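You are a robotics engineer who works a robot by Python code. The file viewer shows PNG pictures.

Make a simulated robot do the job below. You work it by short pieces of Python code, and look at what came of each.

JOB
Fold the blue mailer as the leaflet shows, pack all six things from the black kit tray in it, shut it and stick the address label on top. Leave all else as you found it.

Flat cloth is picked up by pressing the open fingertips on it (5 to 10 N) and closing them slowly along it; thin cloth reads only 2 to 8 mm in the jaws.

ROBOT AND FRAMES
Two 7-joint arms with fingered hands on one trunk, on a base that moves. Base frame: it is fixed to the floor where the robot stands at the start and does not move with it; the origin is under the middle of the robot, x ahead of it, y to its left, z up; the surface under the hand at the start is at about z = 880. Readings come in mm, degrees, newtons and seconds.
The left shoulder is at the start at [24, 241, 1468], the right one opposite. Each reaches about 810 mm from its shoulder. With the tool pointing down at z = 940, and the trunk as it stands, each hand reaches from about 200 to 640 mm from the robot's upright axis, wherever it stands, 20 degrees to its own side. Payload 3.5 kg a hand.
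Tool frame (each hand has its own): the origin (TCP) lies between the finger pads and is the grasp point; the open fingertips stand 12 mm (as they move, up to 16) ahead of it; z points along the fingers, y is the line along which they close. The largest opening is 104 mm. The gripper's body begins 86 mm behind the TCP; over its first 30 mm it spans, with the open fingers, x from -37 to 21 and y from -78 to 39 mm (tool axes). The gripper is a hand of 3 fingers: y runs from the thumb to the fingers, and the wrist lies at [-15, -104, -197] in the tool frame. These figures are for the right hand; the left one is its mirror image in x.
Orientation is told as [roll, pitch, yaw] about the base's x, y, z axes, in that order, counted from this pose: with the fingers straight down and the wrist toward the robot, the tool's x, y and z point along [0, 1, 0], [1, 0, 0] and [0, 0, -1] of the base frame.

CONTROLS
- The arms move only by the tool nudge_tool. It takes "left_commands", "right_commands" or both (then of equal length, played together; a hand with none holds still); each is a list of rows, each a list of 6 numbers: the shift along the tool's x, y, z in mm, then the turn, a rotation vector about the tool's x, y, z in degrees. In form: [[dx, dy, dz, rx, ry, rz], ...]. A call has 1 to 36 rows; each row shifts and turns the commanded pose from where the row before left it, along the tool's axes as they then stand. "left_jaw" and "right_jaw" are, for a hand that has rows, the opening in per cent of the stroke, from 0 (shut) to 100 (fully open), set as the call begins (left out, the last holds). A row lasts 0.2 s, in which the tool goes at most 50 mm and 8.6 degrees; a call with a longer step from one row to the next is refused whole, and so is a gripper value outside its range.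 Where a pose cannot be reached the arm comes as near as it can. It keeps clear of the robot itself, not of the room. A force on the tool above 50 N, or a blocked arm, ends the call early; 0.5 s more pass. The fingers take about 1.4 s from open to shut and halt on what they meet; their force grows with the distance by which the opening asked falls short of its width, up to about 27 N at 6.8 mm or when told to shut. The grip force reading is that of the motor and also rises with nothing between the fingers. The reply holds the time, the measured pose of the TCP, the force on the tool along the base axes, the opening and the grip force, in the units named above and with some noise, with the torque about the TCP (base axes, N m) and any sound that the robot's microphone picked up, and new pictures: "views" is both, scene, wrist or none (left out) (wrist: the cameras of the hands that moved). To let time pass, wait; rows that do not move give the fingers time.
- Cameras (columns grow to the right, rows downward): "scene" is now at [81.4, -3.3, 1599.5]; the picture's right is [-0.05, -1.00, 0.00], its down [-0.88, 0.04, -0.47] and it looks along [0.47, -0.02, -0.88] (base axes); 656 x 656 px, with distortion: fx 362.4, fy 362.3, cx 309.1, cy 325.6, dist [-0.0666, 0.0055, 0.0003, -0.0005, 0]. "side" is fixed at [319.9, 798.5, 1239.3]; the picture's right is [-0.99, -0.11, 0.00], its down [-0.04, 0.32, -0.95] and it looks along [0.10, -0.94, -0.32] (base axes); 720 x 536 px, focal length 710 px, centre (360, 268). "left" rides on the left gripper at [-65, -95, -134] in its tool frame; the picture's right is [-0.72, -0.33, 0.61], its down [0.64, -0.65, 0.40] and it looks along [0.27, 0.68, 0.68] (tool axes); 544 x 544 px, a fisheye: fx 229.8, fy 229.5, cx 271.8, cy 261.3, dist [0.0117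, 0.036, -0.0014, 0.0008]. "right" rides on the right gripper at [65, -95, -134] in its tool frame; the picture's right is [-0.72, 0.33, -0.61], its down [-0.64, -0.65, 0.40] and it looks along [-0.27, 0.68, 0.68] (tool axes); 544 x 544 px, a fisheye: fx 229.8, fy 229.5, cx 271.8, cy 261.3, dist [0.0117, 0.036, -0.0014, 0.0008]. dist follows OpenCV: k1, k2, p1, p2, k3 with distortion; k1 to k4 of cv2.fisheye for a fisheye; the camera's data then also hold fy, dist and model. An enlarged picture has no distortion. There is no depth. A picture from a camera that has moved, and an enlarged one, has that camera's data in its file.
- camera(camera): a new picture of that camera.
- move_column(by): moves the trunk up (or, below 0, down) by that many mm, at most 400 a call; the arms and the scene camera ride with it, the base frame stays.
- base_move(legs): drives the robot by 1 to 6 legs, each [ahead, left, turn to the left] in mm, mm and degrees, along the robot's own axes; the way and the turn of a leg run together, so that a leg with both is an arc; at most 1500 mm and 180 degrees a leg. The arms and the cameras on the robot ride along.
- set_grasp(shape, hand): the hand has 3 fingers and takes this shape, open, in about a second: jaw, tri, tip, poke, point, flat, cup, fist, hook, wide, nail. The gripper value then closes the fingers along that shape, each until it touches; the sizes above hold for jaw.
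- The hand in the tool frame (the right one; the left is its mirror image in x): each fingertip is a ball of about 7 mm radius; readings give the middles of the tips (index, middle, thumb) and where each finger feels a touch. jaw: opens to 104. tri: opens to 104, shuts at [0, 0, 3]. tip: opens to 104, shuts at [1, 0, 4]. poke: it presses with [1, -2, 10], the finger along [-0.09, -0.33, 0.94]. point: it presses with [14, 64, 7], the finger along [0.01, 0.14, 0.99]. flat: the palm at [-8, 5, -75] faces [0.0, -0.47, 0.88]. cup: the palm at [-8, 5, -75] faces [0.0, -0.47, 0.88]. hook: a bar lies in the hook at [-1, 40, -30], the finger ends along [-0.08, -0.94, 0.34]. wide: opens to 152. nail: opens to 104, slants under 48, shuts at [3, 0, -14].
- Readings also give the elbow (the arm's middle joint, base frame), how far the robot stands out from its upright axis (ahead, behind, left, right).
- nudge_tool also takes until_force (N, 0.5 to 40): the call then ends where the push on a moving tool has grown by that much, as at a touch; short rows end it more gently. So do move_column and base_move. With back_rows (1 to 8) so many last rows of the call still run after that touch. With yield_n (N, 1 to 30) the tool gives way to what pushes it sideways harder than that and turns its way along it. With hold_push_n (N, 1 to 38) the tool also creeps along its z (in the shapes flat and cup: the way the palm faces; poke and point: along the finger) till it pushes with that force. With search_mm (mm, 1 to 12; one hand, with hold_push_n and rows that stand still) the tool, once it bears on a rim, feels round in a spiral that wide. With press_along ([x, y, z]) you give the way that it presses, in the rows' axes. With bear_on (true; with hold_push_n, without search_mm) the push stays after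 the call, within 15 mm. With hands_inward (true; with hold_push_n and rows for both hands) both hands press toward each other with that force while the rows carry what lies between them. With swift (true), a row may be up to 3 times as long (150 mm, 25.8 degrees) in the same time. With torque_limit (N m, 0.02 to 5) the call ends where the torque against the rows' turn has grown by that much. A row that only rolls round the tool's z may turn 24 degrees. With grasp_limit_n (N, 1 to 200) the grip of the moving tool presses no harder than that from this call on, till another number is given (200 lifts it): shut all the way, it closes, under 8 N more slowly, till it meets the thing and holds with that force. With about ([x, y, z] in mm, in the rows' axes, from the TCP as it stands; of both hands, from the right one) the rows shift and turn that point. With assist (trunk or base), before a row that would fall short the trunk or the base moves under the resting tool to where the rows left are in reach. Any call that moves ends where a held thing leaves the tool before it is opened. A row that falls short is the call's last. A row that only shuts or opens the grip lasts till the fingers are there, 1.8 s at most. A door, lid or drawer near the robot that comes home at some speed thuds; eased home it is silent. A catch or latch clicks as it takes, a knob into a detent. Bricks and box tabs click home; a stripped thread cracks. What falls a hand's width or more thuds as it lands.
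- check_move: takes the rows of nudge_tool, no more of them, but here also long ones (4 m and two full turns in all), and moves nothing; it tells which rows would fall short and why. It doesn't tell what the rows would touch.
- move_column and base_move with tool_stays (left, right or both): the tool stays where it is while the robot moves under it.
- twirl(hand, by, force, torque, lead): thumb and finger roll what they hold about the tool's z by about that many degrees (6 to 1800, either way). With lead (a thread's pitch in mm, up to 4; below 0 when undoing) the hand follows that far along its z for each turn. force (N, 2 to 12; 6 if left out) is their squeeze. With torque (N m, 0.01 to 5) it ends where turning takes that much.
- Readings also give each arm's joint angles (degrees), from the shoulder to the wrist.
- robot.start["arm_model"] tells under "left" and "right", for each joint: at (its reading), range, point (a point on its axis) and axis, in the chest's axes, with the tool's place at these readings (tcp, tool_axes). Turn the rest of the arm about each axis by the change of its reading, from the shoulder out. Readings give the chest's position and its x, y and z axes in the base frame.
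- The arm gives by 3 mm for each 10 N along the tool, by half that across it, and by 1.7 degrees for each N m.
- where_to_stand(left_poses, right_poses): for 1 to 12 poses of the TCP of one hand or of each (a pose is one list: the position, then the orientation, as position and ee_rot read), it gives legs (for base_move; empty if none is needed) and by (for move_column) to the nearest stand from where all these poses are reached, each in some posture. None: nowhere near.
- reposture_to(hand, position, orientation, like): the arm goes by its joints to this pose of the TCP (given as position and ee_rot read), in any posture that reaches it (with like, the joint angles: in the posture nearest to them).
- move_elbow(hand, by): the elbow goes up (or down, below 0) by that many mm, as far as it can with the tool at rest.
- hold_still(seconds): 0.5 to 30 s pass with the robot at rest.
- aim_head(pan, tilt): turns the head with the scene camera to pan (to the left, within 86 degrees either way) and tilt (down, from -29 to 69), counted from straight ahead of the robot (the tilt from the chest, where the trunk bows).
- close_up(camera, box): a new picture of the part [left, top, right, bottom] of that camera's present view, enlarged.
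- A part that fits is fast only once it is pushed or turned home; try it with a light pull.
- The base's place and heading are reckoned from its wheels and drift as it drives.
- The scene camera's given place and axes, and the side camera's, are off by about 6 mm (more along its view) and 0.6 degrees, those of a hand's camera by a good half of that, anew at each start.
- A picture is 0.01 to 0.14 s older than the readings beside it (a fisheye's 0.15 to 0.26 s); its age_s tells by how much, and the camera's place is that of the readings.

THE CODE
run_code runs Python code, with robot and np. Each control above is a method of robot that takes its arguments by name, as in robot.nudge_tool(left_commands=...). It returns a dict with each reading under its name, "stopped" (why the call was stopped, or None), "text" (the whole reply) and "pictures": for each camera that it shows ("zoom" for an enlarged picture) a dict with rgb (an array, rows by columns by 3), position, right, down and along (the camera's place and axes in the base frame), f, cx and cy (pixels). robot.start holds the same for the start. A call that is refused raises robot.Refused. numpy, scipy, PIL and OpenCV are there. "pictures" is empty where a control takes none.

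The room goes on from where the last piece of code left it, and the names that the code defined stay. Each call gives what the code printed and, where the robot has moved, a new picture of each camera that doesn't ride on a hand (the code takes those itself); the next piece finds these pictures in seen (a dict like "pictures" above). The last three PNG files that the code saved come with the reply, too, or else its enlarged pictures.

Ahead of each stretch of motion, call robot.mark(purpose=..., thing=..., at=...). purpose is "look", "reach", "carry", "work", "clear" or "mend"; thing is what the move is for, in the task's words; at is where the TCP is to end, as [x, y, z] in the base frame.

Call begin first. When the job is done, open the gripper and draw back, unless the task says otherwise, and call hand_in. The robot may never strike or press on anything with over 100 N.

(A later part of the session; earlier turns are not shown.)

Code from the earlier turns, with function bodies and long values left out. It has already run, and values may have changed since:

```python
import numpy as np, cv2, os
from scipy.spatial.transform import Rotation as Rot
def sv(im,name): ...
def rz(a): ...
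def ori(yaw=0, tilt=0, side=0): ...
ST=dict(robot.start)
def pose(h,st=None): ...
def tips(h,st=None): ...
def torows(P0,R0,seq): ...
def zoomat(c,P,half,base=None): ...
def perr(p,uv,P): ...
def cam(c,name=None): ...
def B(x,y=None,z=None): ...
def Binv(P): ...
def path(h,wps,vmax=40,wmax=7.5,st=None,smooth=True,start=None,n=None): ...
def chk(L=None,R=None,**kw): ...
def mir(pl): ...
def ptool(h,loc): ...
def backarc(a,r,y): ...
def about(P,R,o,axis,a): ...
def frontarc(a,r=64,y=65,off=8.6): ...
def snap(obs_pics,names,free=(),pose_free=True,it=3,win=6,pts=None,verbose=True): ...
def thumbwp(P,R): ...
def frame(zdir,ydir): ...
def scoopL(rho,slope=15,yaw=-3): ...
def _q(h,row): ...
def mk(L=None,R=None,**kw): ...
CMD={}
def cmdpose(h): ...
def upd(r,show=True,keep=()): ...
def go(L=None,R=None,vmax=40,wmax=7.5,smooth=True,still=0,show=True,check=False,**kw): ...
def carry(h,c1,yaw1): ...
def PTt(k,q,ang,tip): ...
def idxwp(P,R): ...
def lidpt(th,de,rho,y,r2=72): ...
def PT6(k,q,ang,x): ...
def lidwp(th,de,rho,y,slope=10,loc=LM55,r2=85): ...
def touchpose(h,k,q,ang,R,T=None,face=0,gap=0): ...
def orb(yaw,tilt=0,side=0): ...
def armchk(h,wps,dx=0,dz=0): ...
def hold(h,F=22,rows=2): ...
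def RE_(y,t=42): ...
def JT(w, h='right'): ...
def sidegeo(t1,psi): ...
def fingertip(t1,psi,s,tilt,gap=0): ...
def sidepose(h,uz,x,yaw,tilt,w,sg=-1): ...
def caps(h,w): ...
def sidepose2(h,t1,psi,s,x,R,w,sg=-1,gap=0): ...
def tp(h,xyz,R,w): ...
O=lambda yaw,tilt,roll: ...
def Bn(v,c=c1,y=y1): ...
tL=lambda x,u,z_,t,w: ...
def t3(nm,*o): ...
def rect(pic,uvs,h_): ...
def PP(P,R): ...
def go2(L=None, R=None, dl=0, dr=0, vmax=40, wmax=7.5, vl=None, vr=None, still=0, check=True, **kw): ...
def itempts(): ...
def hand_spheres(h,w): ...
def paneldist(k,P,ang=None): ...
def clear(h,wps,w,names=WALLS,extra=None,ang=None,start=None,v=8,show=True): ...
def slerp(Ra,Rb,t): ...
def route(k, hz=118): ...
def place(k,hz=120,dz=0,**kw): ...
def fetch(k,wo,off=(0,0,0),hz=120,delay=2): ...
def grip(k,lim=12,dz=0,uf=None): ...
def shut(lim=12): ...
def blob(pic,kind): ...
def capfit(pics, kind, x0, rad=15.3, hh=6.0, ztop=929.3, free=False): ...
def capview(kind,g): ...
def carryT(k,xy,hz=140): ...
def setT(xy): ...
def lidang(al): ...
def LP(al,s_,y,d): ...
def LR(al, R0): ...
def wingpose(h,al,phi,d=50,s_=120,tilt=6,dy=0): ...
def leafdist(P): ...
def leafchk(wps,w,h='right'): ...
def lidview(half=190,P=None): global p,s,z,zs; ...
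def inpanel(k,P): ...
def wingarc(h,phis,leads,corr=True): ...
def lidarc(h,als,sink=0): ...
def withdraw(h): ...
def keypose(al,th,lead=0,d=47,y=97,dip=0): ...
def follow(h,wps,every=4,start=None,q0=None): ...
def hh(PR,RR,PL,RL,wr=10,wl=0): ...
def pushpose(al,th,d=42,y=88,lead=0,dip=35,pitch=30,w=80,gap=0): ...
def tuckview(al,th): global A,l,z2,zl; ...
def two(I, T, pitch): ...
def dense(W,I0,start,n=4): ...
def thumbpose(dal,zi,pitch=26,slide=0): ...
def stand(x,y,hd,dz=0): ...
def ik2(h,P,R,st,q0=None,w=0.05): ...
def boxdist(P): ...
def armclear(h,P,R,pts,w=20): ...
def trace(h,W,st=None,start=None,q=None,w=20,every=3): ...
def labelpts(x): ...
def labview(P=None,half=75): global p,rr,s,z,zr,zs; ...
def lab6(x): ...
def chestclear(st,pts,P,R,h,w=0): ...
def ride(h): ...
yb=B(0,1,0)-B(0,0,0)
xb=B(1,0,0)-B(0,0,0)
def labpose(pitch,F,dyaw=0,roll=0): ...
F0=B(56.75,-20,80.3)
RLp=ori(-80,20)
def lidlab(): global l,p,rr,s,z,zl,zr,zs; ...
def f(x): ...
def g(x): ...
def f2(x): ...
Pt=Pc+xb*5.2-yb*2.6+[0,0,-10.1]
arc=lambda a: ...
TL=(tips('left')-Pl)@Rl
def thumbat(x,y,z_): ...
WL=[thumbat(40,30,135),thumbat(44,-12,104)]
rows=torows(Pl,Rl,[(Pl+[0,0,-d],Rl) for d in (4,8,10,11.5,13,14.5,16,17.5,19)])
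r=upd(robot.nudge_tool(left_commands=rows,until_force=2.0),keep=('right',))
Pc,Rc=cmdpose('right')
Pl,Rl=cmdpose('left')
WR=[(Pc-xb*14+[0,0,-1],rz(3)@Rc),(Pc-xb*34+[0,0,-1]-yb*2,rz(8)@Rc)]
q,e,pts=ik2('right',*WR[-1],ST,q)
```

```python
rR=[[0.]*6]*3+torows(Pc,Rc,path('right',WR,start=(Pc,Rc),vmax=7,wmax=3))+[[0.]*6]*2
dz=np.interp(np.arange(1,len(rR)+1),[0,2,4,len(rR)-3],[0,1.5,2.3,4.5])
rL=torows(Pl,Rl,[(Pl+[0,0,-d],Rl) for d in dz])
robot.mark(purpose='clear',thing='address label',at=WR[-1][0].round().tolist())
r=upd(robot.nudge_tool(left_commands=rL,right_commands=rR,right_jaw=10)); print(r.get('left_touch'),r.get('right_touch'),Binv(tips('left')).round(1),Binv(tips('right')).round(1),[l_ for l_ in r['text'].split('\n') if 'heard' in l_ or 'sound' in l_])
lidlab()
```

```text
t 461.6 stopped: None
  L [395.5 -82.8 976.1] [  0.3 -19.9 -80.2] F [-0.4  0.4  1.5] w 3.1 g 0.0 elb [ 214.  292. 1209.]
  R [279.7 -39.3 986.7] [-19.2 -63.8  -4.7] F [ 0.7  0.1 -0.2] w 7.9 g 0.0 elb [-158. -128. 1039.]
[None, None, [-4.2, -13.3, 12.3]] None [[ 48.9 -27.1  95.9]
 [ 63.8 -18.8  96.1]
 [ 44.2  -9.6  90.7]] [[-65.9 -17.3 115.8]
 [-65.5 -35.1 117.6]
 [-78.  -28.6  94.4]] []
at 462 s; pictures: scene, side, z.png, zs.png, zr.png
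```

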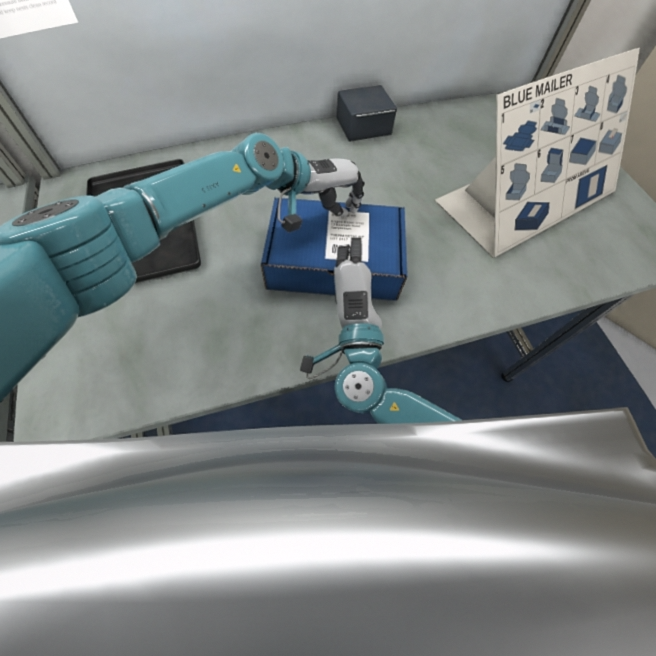

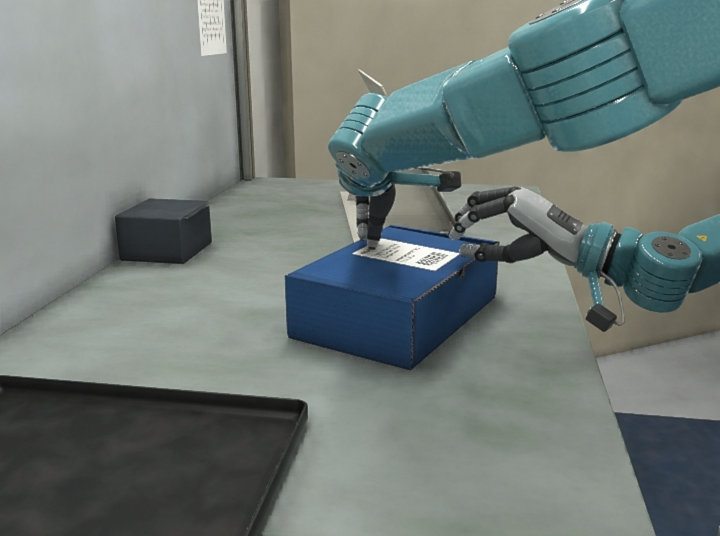

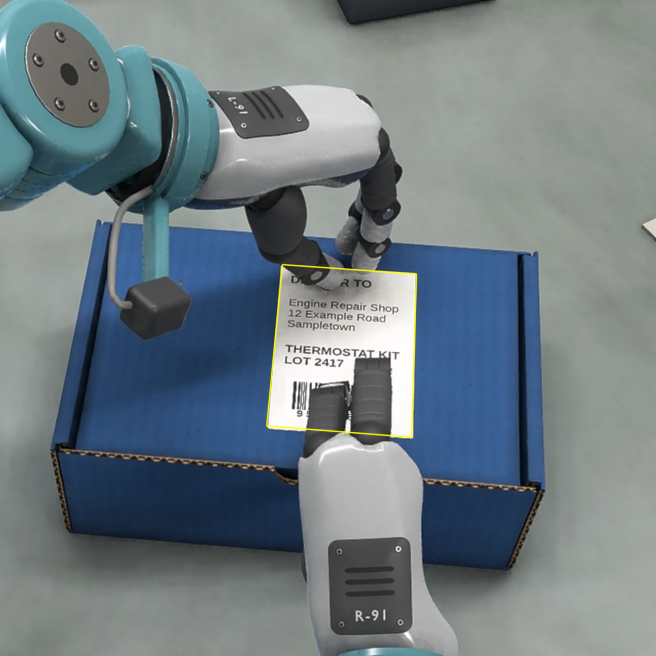

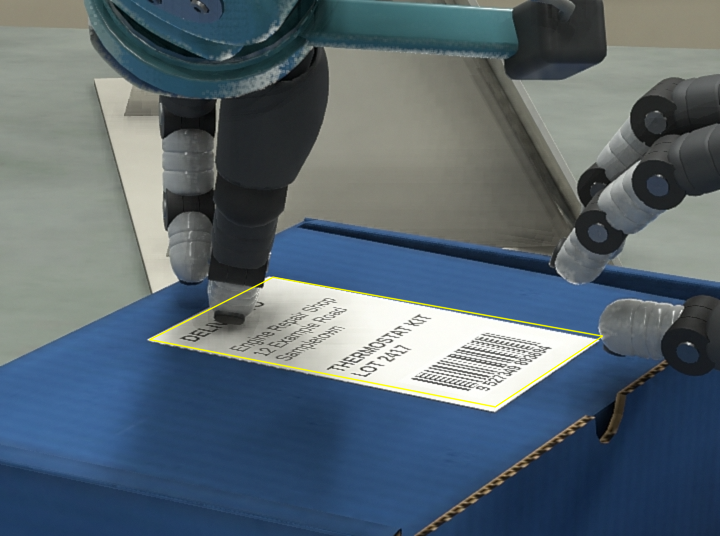

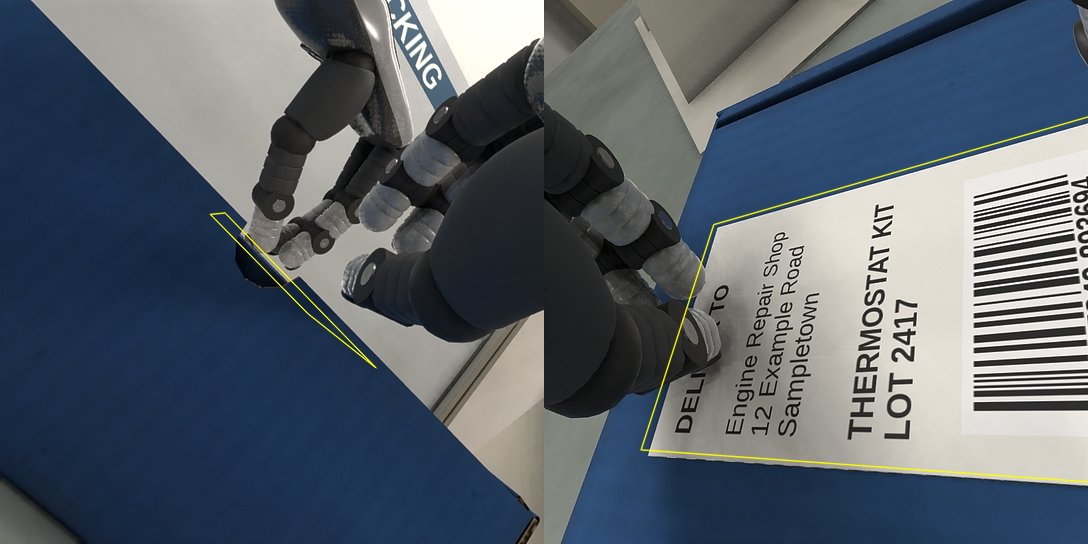

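```python
Pc,Rc=cmdpose('right'); Pl,Rl=cmdpose('left')
WR=[(Pc+[0,0,28]-yb*15-xb*3,rz(4)@Rc),(np.array([225,-150,1060.]),ori(-5,48))]
clear('right',WR,10); q=trace('right',WR,w=10,every=3)
rR=torows(Pc,Rc,path('right',WR,start=(Pc,Rc),vmax=25,wmax=5)); rR+=[[0.]*6]*max(2,8-len(rR))
rL=torows(Pl,Rl,[(Pl+[0,0,-d],Rl) for d in np.interp(np.arange(1,len(rR)+1),[0,3],[0,4.5])])
t=robot.check_move(left_commands=rL,right_commands=rR)['text']; print(t.split('\n')[0]); assert 'every row is in reach' in t
robot.mark(purpose='work',thing='address label',at=(Pl+[0,0,-4]).round().tolist())
r=upd(robot.nudge_tool(left_commands=rL,right_commands=rR)); print(r.get('left_touch'),Binv(tips('left')).round(1),r['text'])
lidlab()
```

```text
{'front': (14.1, [-73.0, -29.0, 114.0], [0.0, -16.0, -4.0])}
   [ 275.  -48. 1007.] [  4.  20. -52. 101. -94. -56.  95.] 0.0 elb [-167. -147. 1044.] wr [ 60.  10. 997.] {'hl': 282, 'fl': 380, 'hb': 26, 'fb': 164, 'tab': 66}
   [ 253.  -87. 1043.] [  2.  35. -46. 121. -70. -48.  84.] 0.0 elb [-197. -214. 1075.] wr [  33.  -55. 1064.] {'hl': 251, 'fl': 363, 'hb': 63, 'fb': 183, 'tab': 131}
   [ 225. -150. 1060.] [ -0.  57. -38. 130. -47. -42.  90.] 0.0 elb [-224. -298. 1155.] wr [   8. -146. 1114.] {'hl': 207, 'fl': 340, 'hb': 84, 'fb': 219, 'tab': 161}
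{'hl': 207, 'fl': 340, 'hb': 26, 'fb': 164, 'tab': 66}
every row is in reach
t 464.4 stopped: None
  L [395.5 -83.6 975. ] [  0.3 -20.1 -80.3] F [1.4 0.6 7.1] w 4.6 g 0.2 elb [ 212.  288. 1209.]
  R [ 224.3 -149.6 1060.3] [  0.1 -48.   -4.8] F [-0.6 -0.3  0.5] w 7.8 g 0.1 elb [-230. -289. 1148.]
[None, None, [-2.7, -11.8, 11.9]] [[ 49.2 -27.9  94.9]
 [ 64.1 -19.5  95. ]
 [ 44.7 -10.3  90.5]] time: 464.4
left_position: [395.5, -83.6, 975.0]
left_ee_rot: [0.3, -20.1, -80.3]
left_contact_force: [1.4, 0.6, 7.1]
left_mean force: [0.37, 1.6, 7.47]
left_moment: [0.08, 0.0, 0.0]
left_gripper_width: 4.6
left_grasp_force: 0.2
left_shape: jaw
left_fingertips: [[-6.0, 8.1, 3.5], [11.0, 9.6, 4.0], [0.2, -9.4, 1.8]]
left_touch: [-, -, [-2.7, -11.8, 11.9]]
left_joint angles: [66.8, -2.3, -81.8, 37.0, -67.1, 27.7, 123.9]
left_elbow: [211.9, 287.9, 1209.4]
right_position: [224.3, -149.6, 1060.3]
right_ee_rot: [0.1, -48.0, -4.8]
right_contact_force: [-0.6, -0.3, 0.5]
right_mean force: [-0.18, -0.14, 0.16]
right_moment: [0.02, -0.04, -0.02]
right_gripper_width: 7.8
right_grasp_force: 0.1
right_shape: jaw
right_fingertips: [[6.3, 12.6, 4.1], [-11.6, 11.7, 4.0], [-1.2, -13.3, 2.2]]
right_joint angles: [-2.7, 55.0, -34.1, 130.1, -46.6, -39.5, 87.8]
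right_elbow: [-230.2, -289.1, 1147.5]
left joints allow a turn about the tool's z of: [0.0, 0.0]
right joints allow a turn about the tool's z of: [100.0, -60.0]
trunk travel left (down, up): [-431.0, 323.0]
robot x, y, heading: [-138.2, 181.6, -16.0]
stands out: [622.0, 240.0, 295.0, 554.0]
chest position: [-124.6, 177.6, 1336.4]
chest axes: [[0.9598, -0.2769, -0.0465], [0.2772, 0.9608, -0.0002], [0.0447, -0.0127, 0.9989]]
head pan, tilt: [-2.8, 62.2]
at 464 s; pictures: scene, side, z.png, zs.png, zr.png
```

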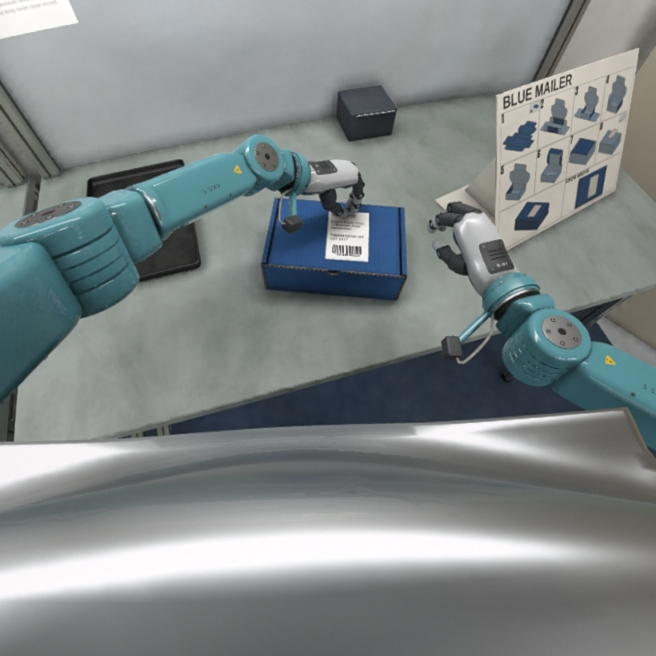

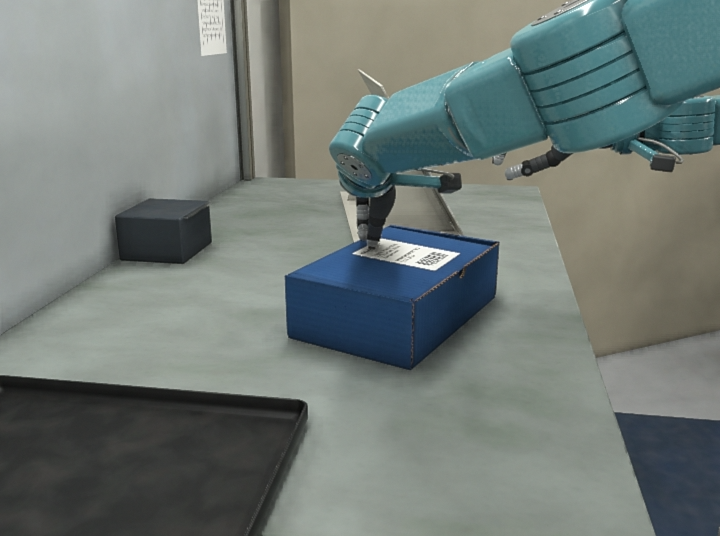

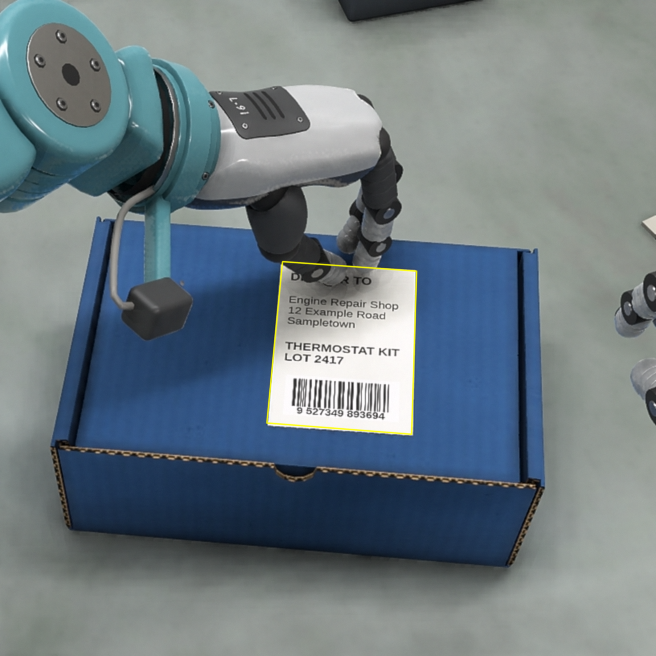

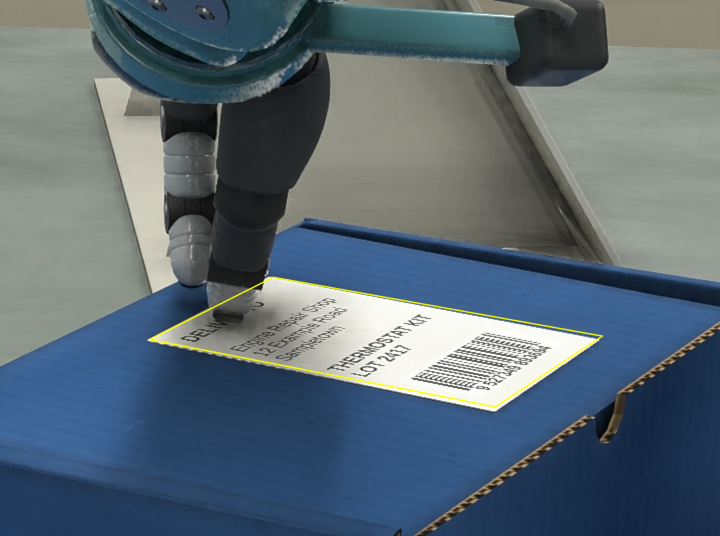

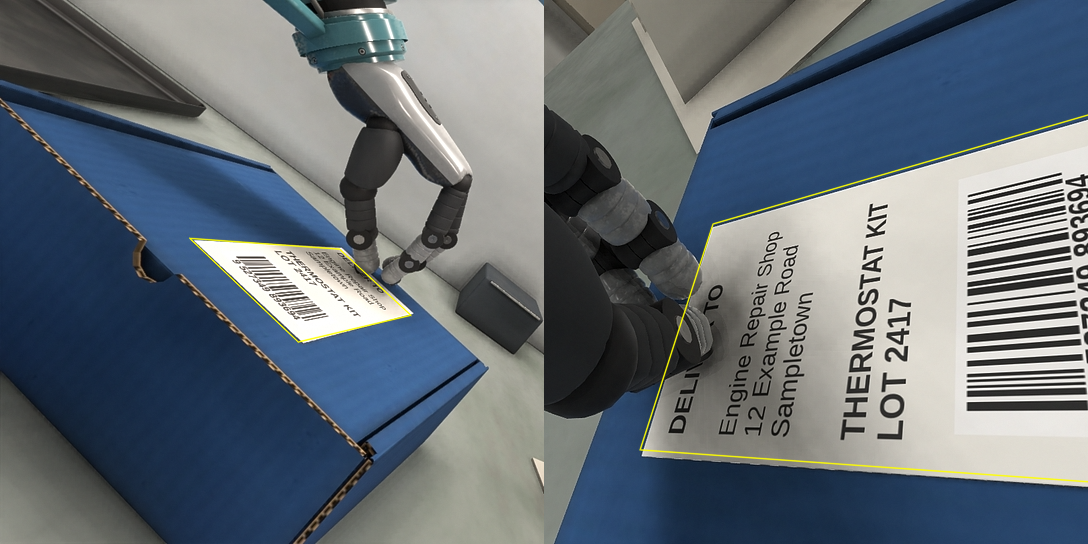

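```python
Pl,Rl=cmdpose('left')
def pressat(d,dz,hold=5):
    P0,R0_=cmdpose('left'); P1=Pl+d+[0,0,dz]
    pts=[P0+[0,0,8],P0+[0,0,15]+(P1-P0)*.2,(P0+P1)/2+[0,0,18],P1+[0,0,15]+(P0-P1)*.1,P1+[0,0,9],P1+[0,0,5],P1+[0,0,2],P1]
    rows=torows(P0,R0_,[(P,Rl) for P in pts])+[[0.]*6]*hold
    t=robot.check_move(left_commands=rows)['text']; assert 'every row is in reach' in t,t
    robot.mark(purpose='work',thing='address label',at=P1.round().tolist())
    r=upd(robot.nudge_tool(left_commands=rows),keep=('right',)); CMD['left']=(P1,Rl); print(r.get('left_touch'),r.get('left_mean force'),Binv(tips('left')).round(1).tolist(),[l_ for l_ in r['text'].split('\n') if 'heard' in l_])
pressat(-xb*44.5-yb*9,-3.6)
lidlab()
```

```text
t 467.2 stopped: None
  L [351.2 -73.5 973.2] [  0.1 -20.4 -80.1] F [-0.8  2.8 11.6] w 2.9 g 0.1 elb [ 235.  333. 1224.]
  R [ 223.3 -149.1 1060.1] [  0.1 -48.1  -4.9] F [-1.  -0.2  0. ] w 7.8 g 0.0 elb [-229. -288. 1150.]
[None, None, [-4.2, -11.2, 12.0]] [-1.11, 3.37, 10.54] [[4.8, -38.3, 92.5], [19.7, -28.9, 93.2], [1.2, -21.0, 88.1]] []
at 467 s; pictures: scene, side, z.png, zs.png, zr.png
```

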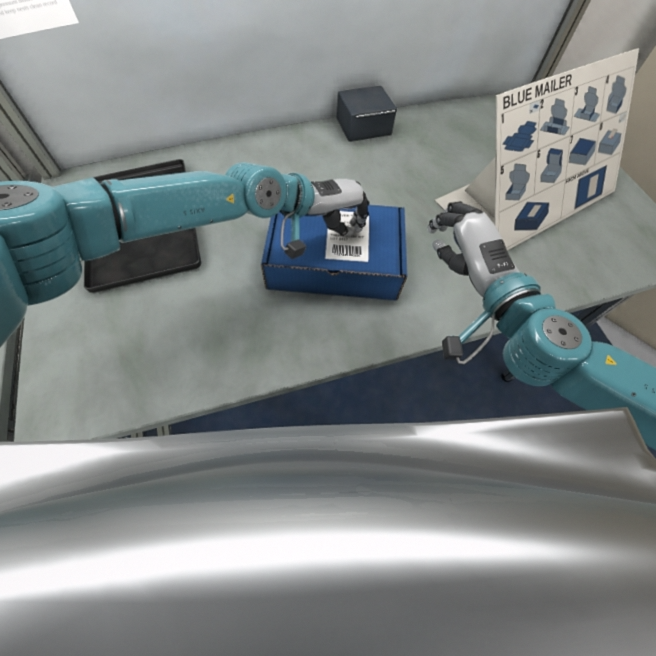

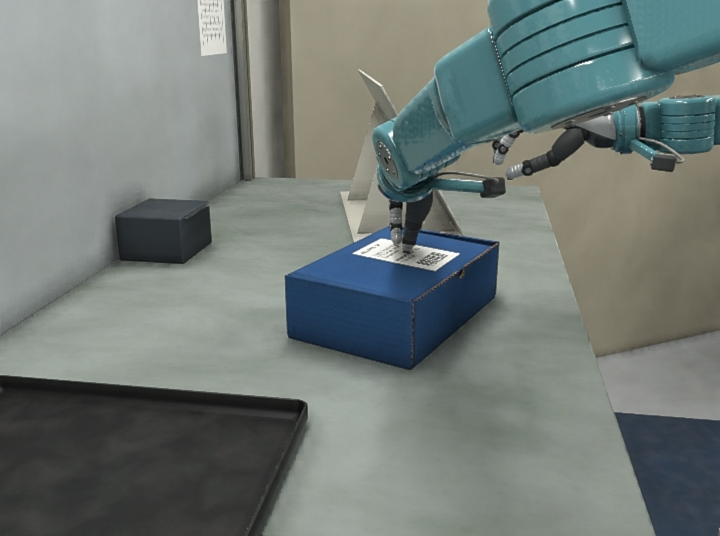

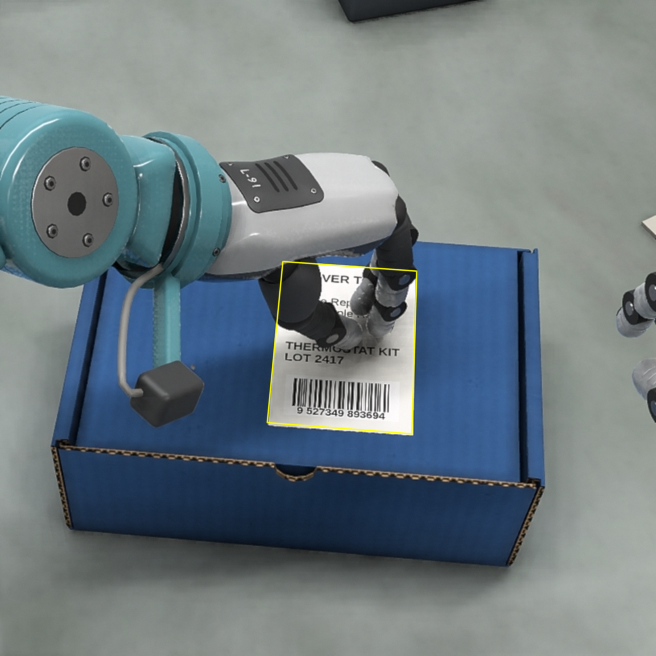

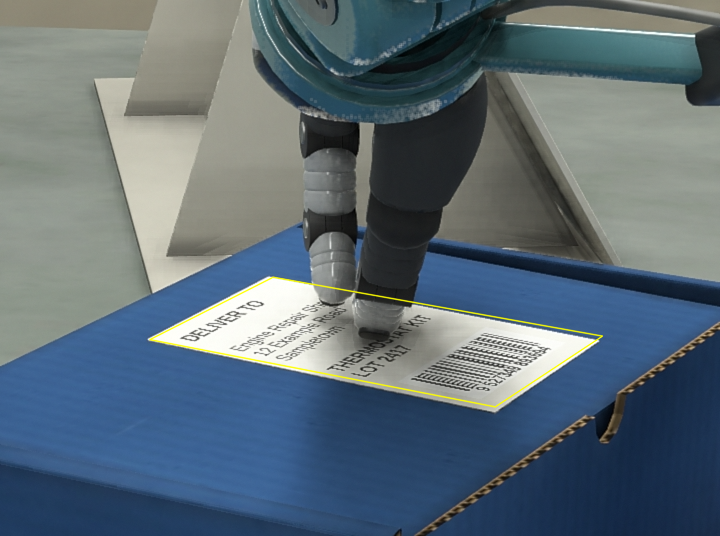

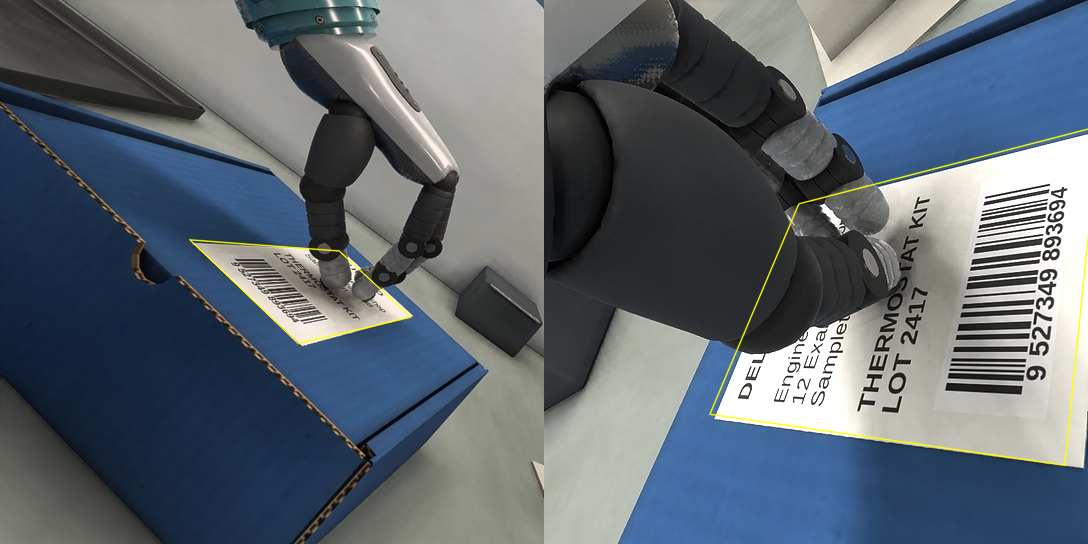

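```python
pressat(-xb*86-yb*9,-4.8,hold=4)
lidlab()
```

```text
t 470.2 stopped: None
  L [313.5 -55.1 972.5] [  0.1 -20.5 -80.1] F [-1.   2.3 10.5] w 2.1 g 0.1 elb [ 197.  368. 1148.]
  R [ 223.5 -149.2 1060. ] [  0.1 -48.1  -4.9] F [-0.5  0.  -0.6] w 7.8 g 0.0 elb [-229. -288. 1150.]
[None, None, [-4.3, -11.0, 11.5]] [-0.32, 3.24, 9.36] [[-37.1, -37.3, 91.8], [-22.3, -27.9, 92.5], [-40.7, -20.0, 87.3]] []
at 470 s; pictures: scene, side, z.png, zs.png, zr.png
```

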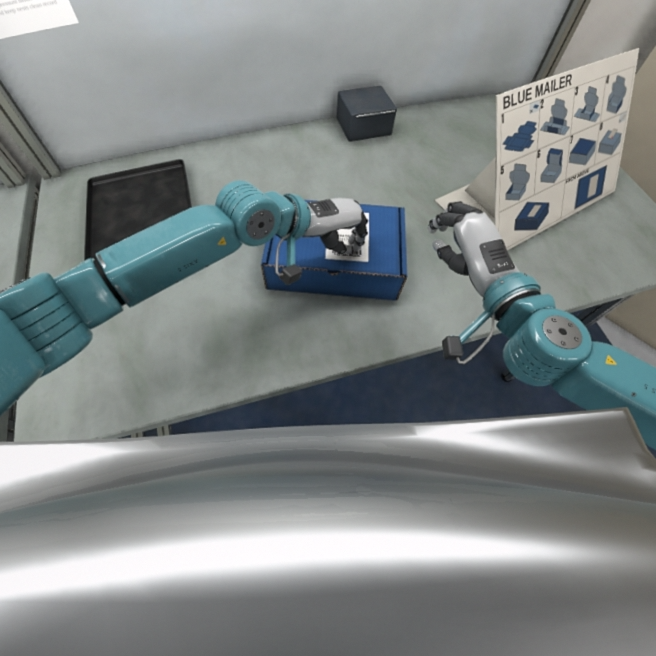

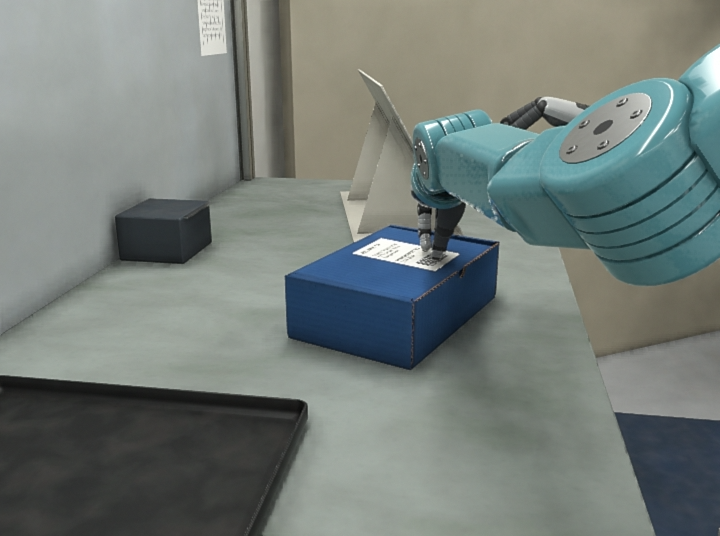

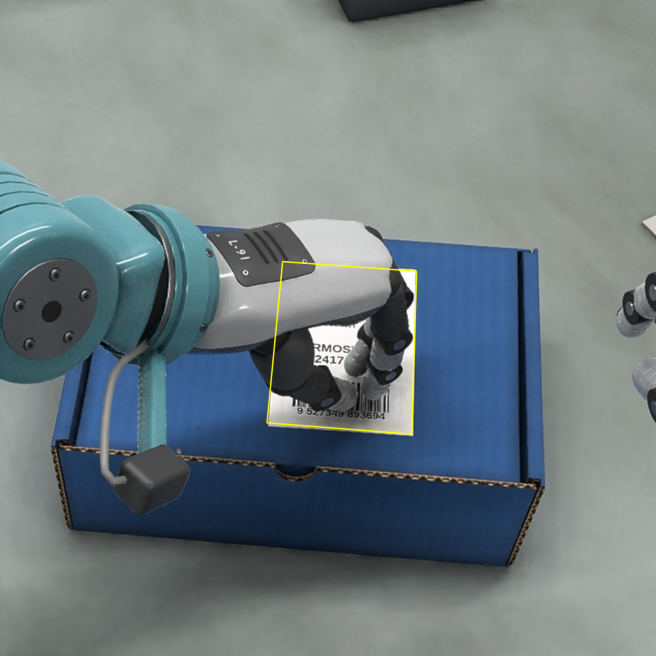

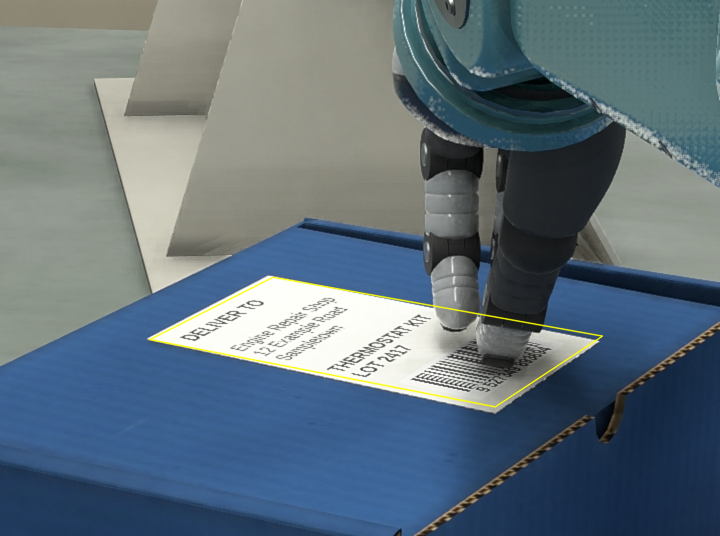

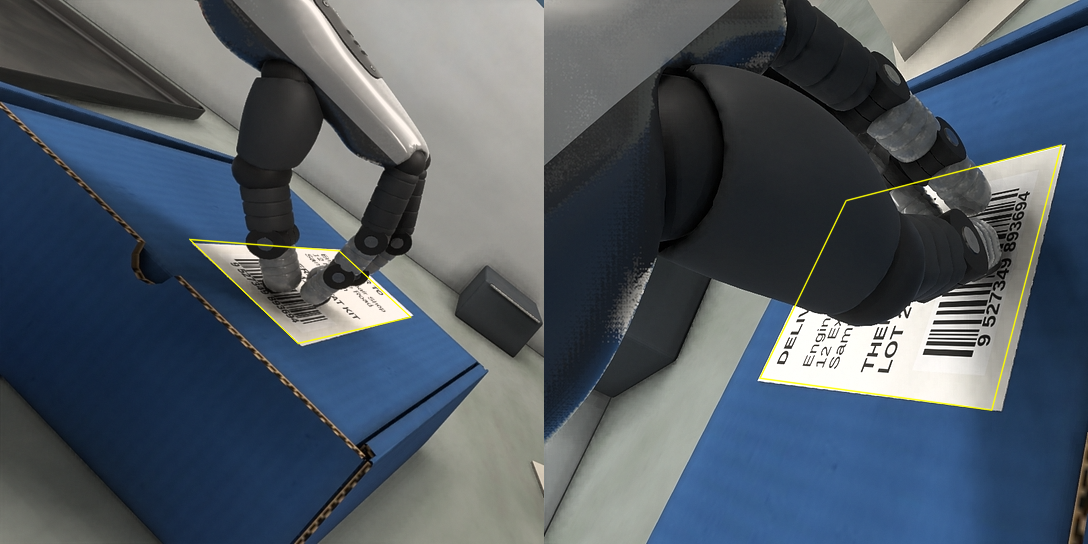

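```python
Pc,Rc=cmdpose('left'); Pr,Rr=cmdpose('right')
W1=[(Pc+[0,0,10],Rc),(Pc+[0,6,40],Rc)]
WL=[(Pc+[-15,70,85],ori(-70,22)),(np.array([270,170,1080.]),ori(-50,28))]
WR=[(Pr+[-15,-8,18],Rr)]
ql=trace('left',W1+WL,w=100,every=4); chk(L=W1+WL); trace('right',WR,w=100)
robot.mark(purpose='clear',thing='blue mailer',at=WL[-1][0].round().tolist())
r=go2(L=W1,vmax=20)
r=go2(L=WL,R=WR,vmax=40,vr=8,still=2,left_jaw=100,right_jaw=100)
p=cam('scene'); s=cam('side')
z=zoomat('scene',B(0,0,70),100,p); zs=zoomat('side',B(0,0,55),110,s); zr=zoomat('right',B(-30,-10,70),170,cam('right'))
sv(z['rgb'],'z.png'); sv(zs['rgb'],'zs.png'); sv(zr['rgb'],'zr.png')
```

```text
[312. -54. 988.] [  53.   12.  -69.   78. -121.   35.  170.] 0.0 elb [ 201.  373. 1151.] wr [ 299.  111. 1138.] {'hl': 227, 'fl': 405, 'hb': -2, 'fb': 131, 'tab': 79}
   [ 300.    3. 1047.] [  31.   10.  -39.  103. -143.   60.  171.] 0.0 elb [ 130.  392. 1083.] wr [ 260.  169. 1192.] {'hl': 285, 'fl': 474, 'hb': 61, 'fb': 201, 'tab': 136}
   [ 284.   82. 1070.] [  14.    9.  -24.  124. -153.   69.  171.] 0.0 elb [  55.  415. 1047.] wr [ 210.  244. 1206.] {'hl': 368, 'fl': 561, 'hb': 108, 'fb': 259, 'tab': 156}
   [ 270.  170. 1080.] [  -2.   12.  -12.  140. -154.   68.  171.] 0.0 elb [ -17.  456. 1038.] wr [ 163.  321. 1205.] {'hl': 462, 'fl': 650, 'hb': 142, 'fb': 320, 'tab': 163}
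{'hl': 227, 'fl': 405, 'hb': -2, 'fb': 131, 'tab': 79}
9 rows; every row is in reach
left fingertips at the last pose, as now bent (base frame): [[272.0, 159.0, 1081.0], [285.0, 170.0, 1081.0], [267.0, 175.0, 1074.0]]
   [ 210. -158. 1079.] [ -6.  60. -31. 135. -45. -41.  89.] 0.0 elb [-240. -304. 1171.] wr [  -7. -154. 1133.] {'hl': 201, 'fl': 355, 'hb': 88, 'fb': 243, 'tab': 145}
{'hl': 201, 'fl': 355, 'hb': 88, 'fb': 243, 'tab': 145}
t 471.3 stopped: None
  L [ 312.6  -49.  1005.2] [  0.2 -20.1 -80. ] F [-0.9  1.1  0.4] w 2.6 g 0.0 elb [ 201.  378. 1146.]
  R [ 223.9 -150.4 1060.8] [  0.1 -48.1  -4.9] F [ 0.4  0.7 -0.2] w 7.8 g 0.0 elb [-229. -288. 1150.]
   []
t 473.6 stopped: None
  L [ 270.3  169.8 1080.8] [  0.  -27.9 -50. ] F [0.1 0.  0.3] w 101.4 g 0.0 elb [ -15.  456. 1038.]
  R [ 208.9 -158.2 1079. ] [  0.  -48.   -5.1] F [ 0.1  0.6 -0.3] w 99.2 g 0.0 elb [-239. -304. 1170.]
   []
at 474 s; pictures: scene, side, z.png, zs.png, zr.png
```

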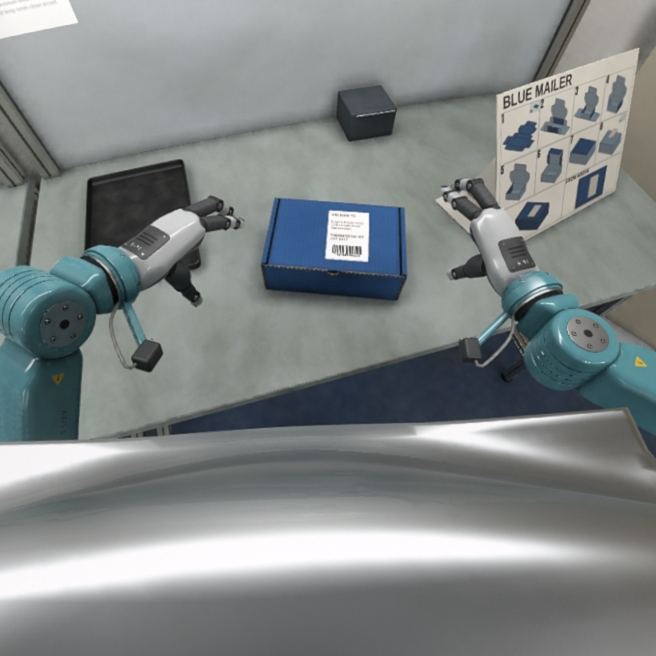

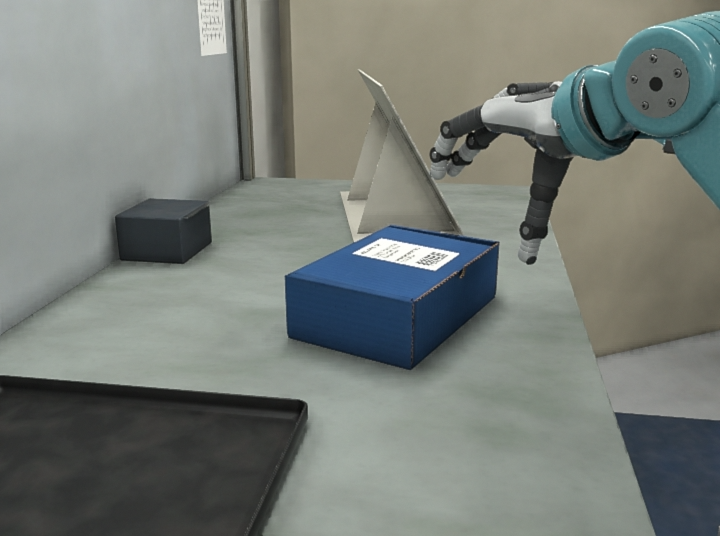

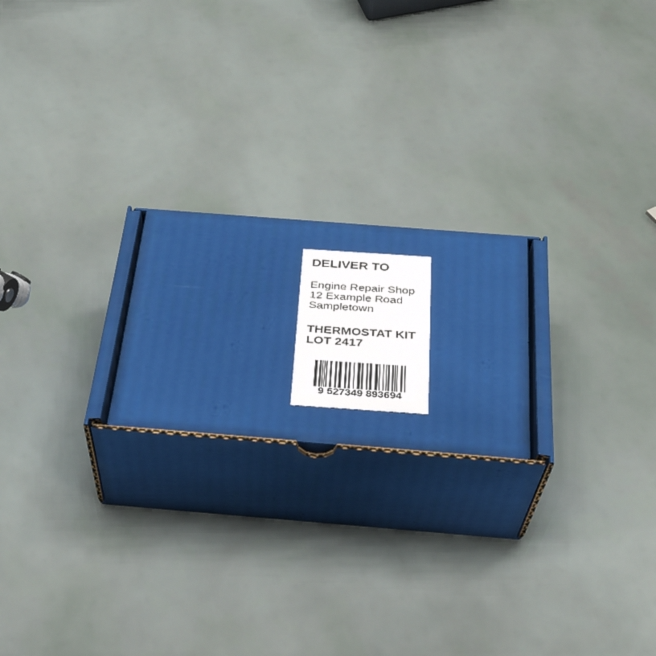

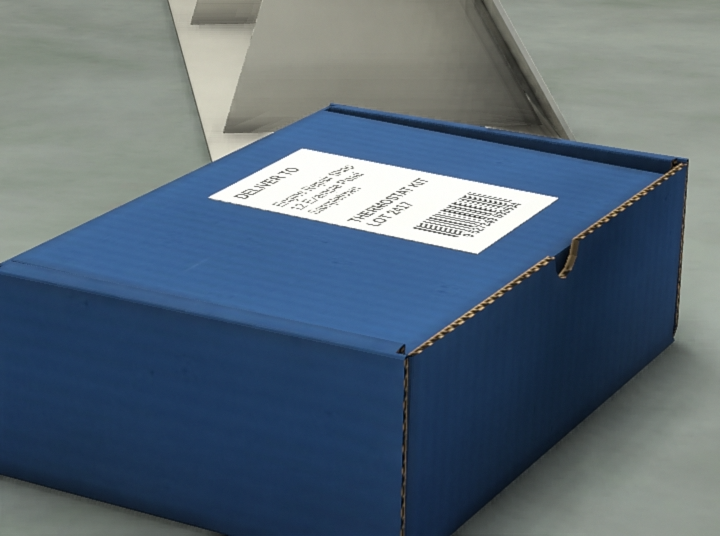

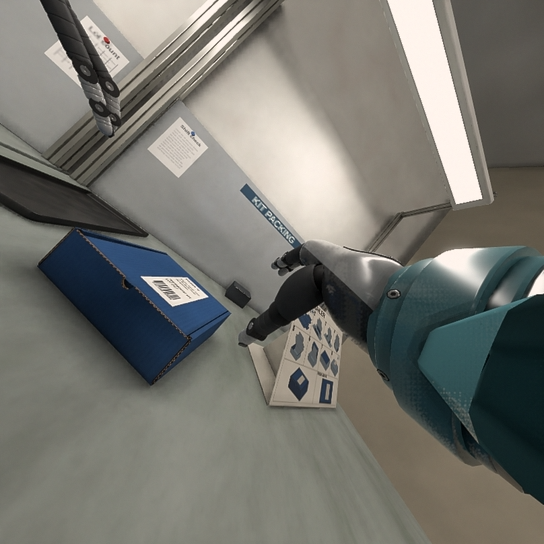

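```python
s0=robot.start['pictures']; print(list(s0))
s=cam('side')
if 'side' in s0: sv(np.hstack([s0['side']['rgb'],s['rgb']]),'cmp.png')
print(ST['left_contact_force'],ST['right_contact_force'],ST.get('left_touch'),ST.get('right_touch'))
```

```text
['scene', 'right', 'left', 'side']
[0.1, 0.0, 0.3] [0.1, 0.6, -0.3] None None
at 474 s; pictures: cmp.png
```

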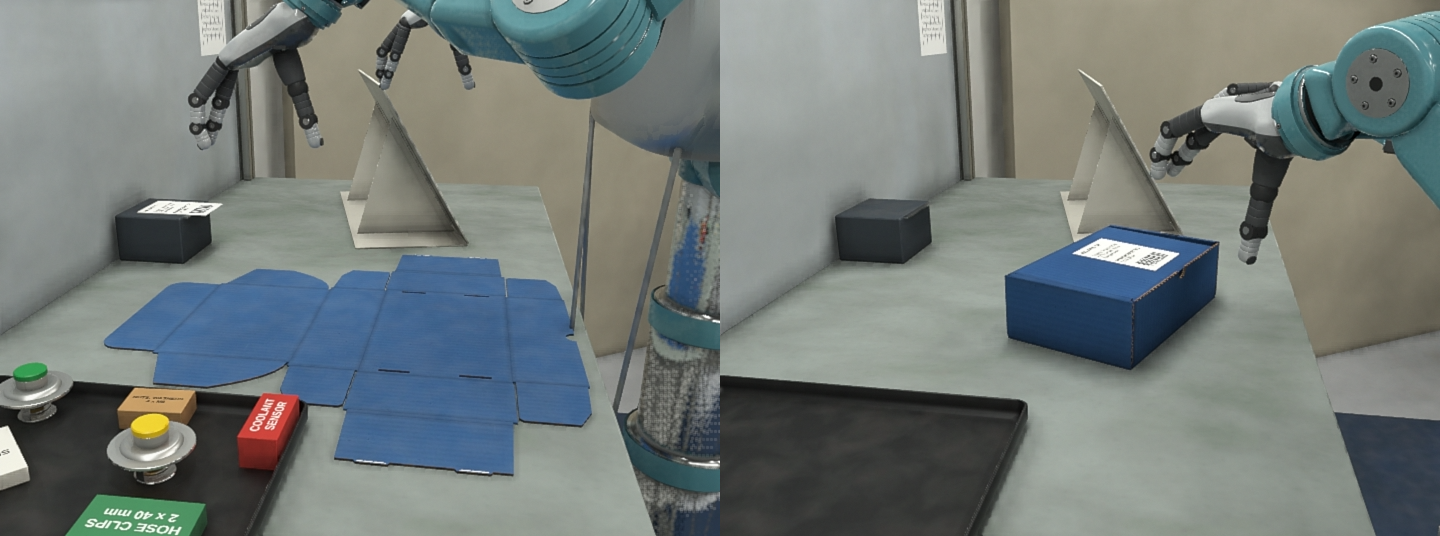

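Request:
hand_in()

```text
Handed in.
```

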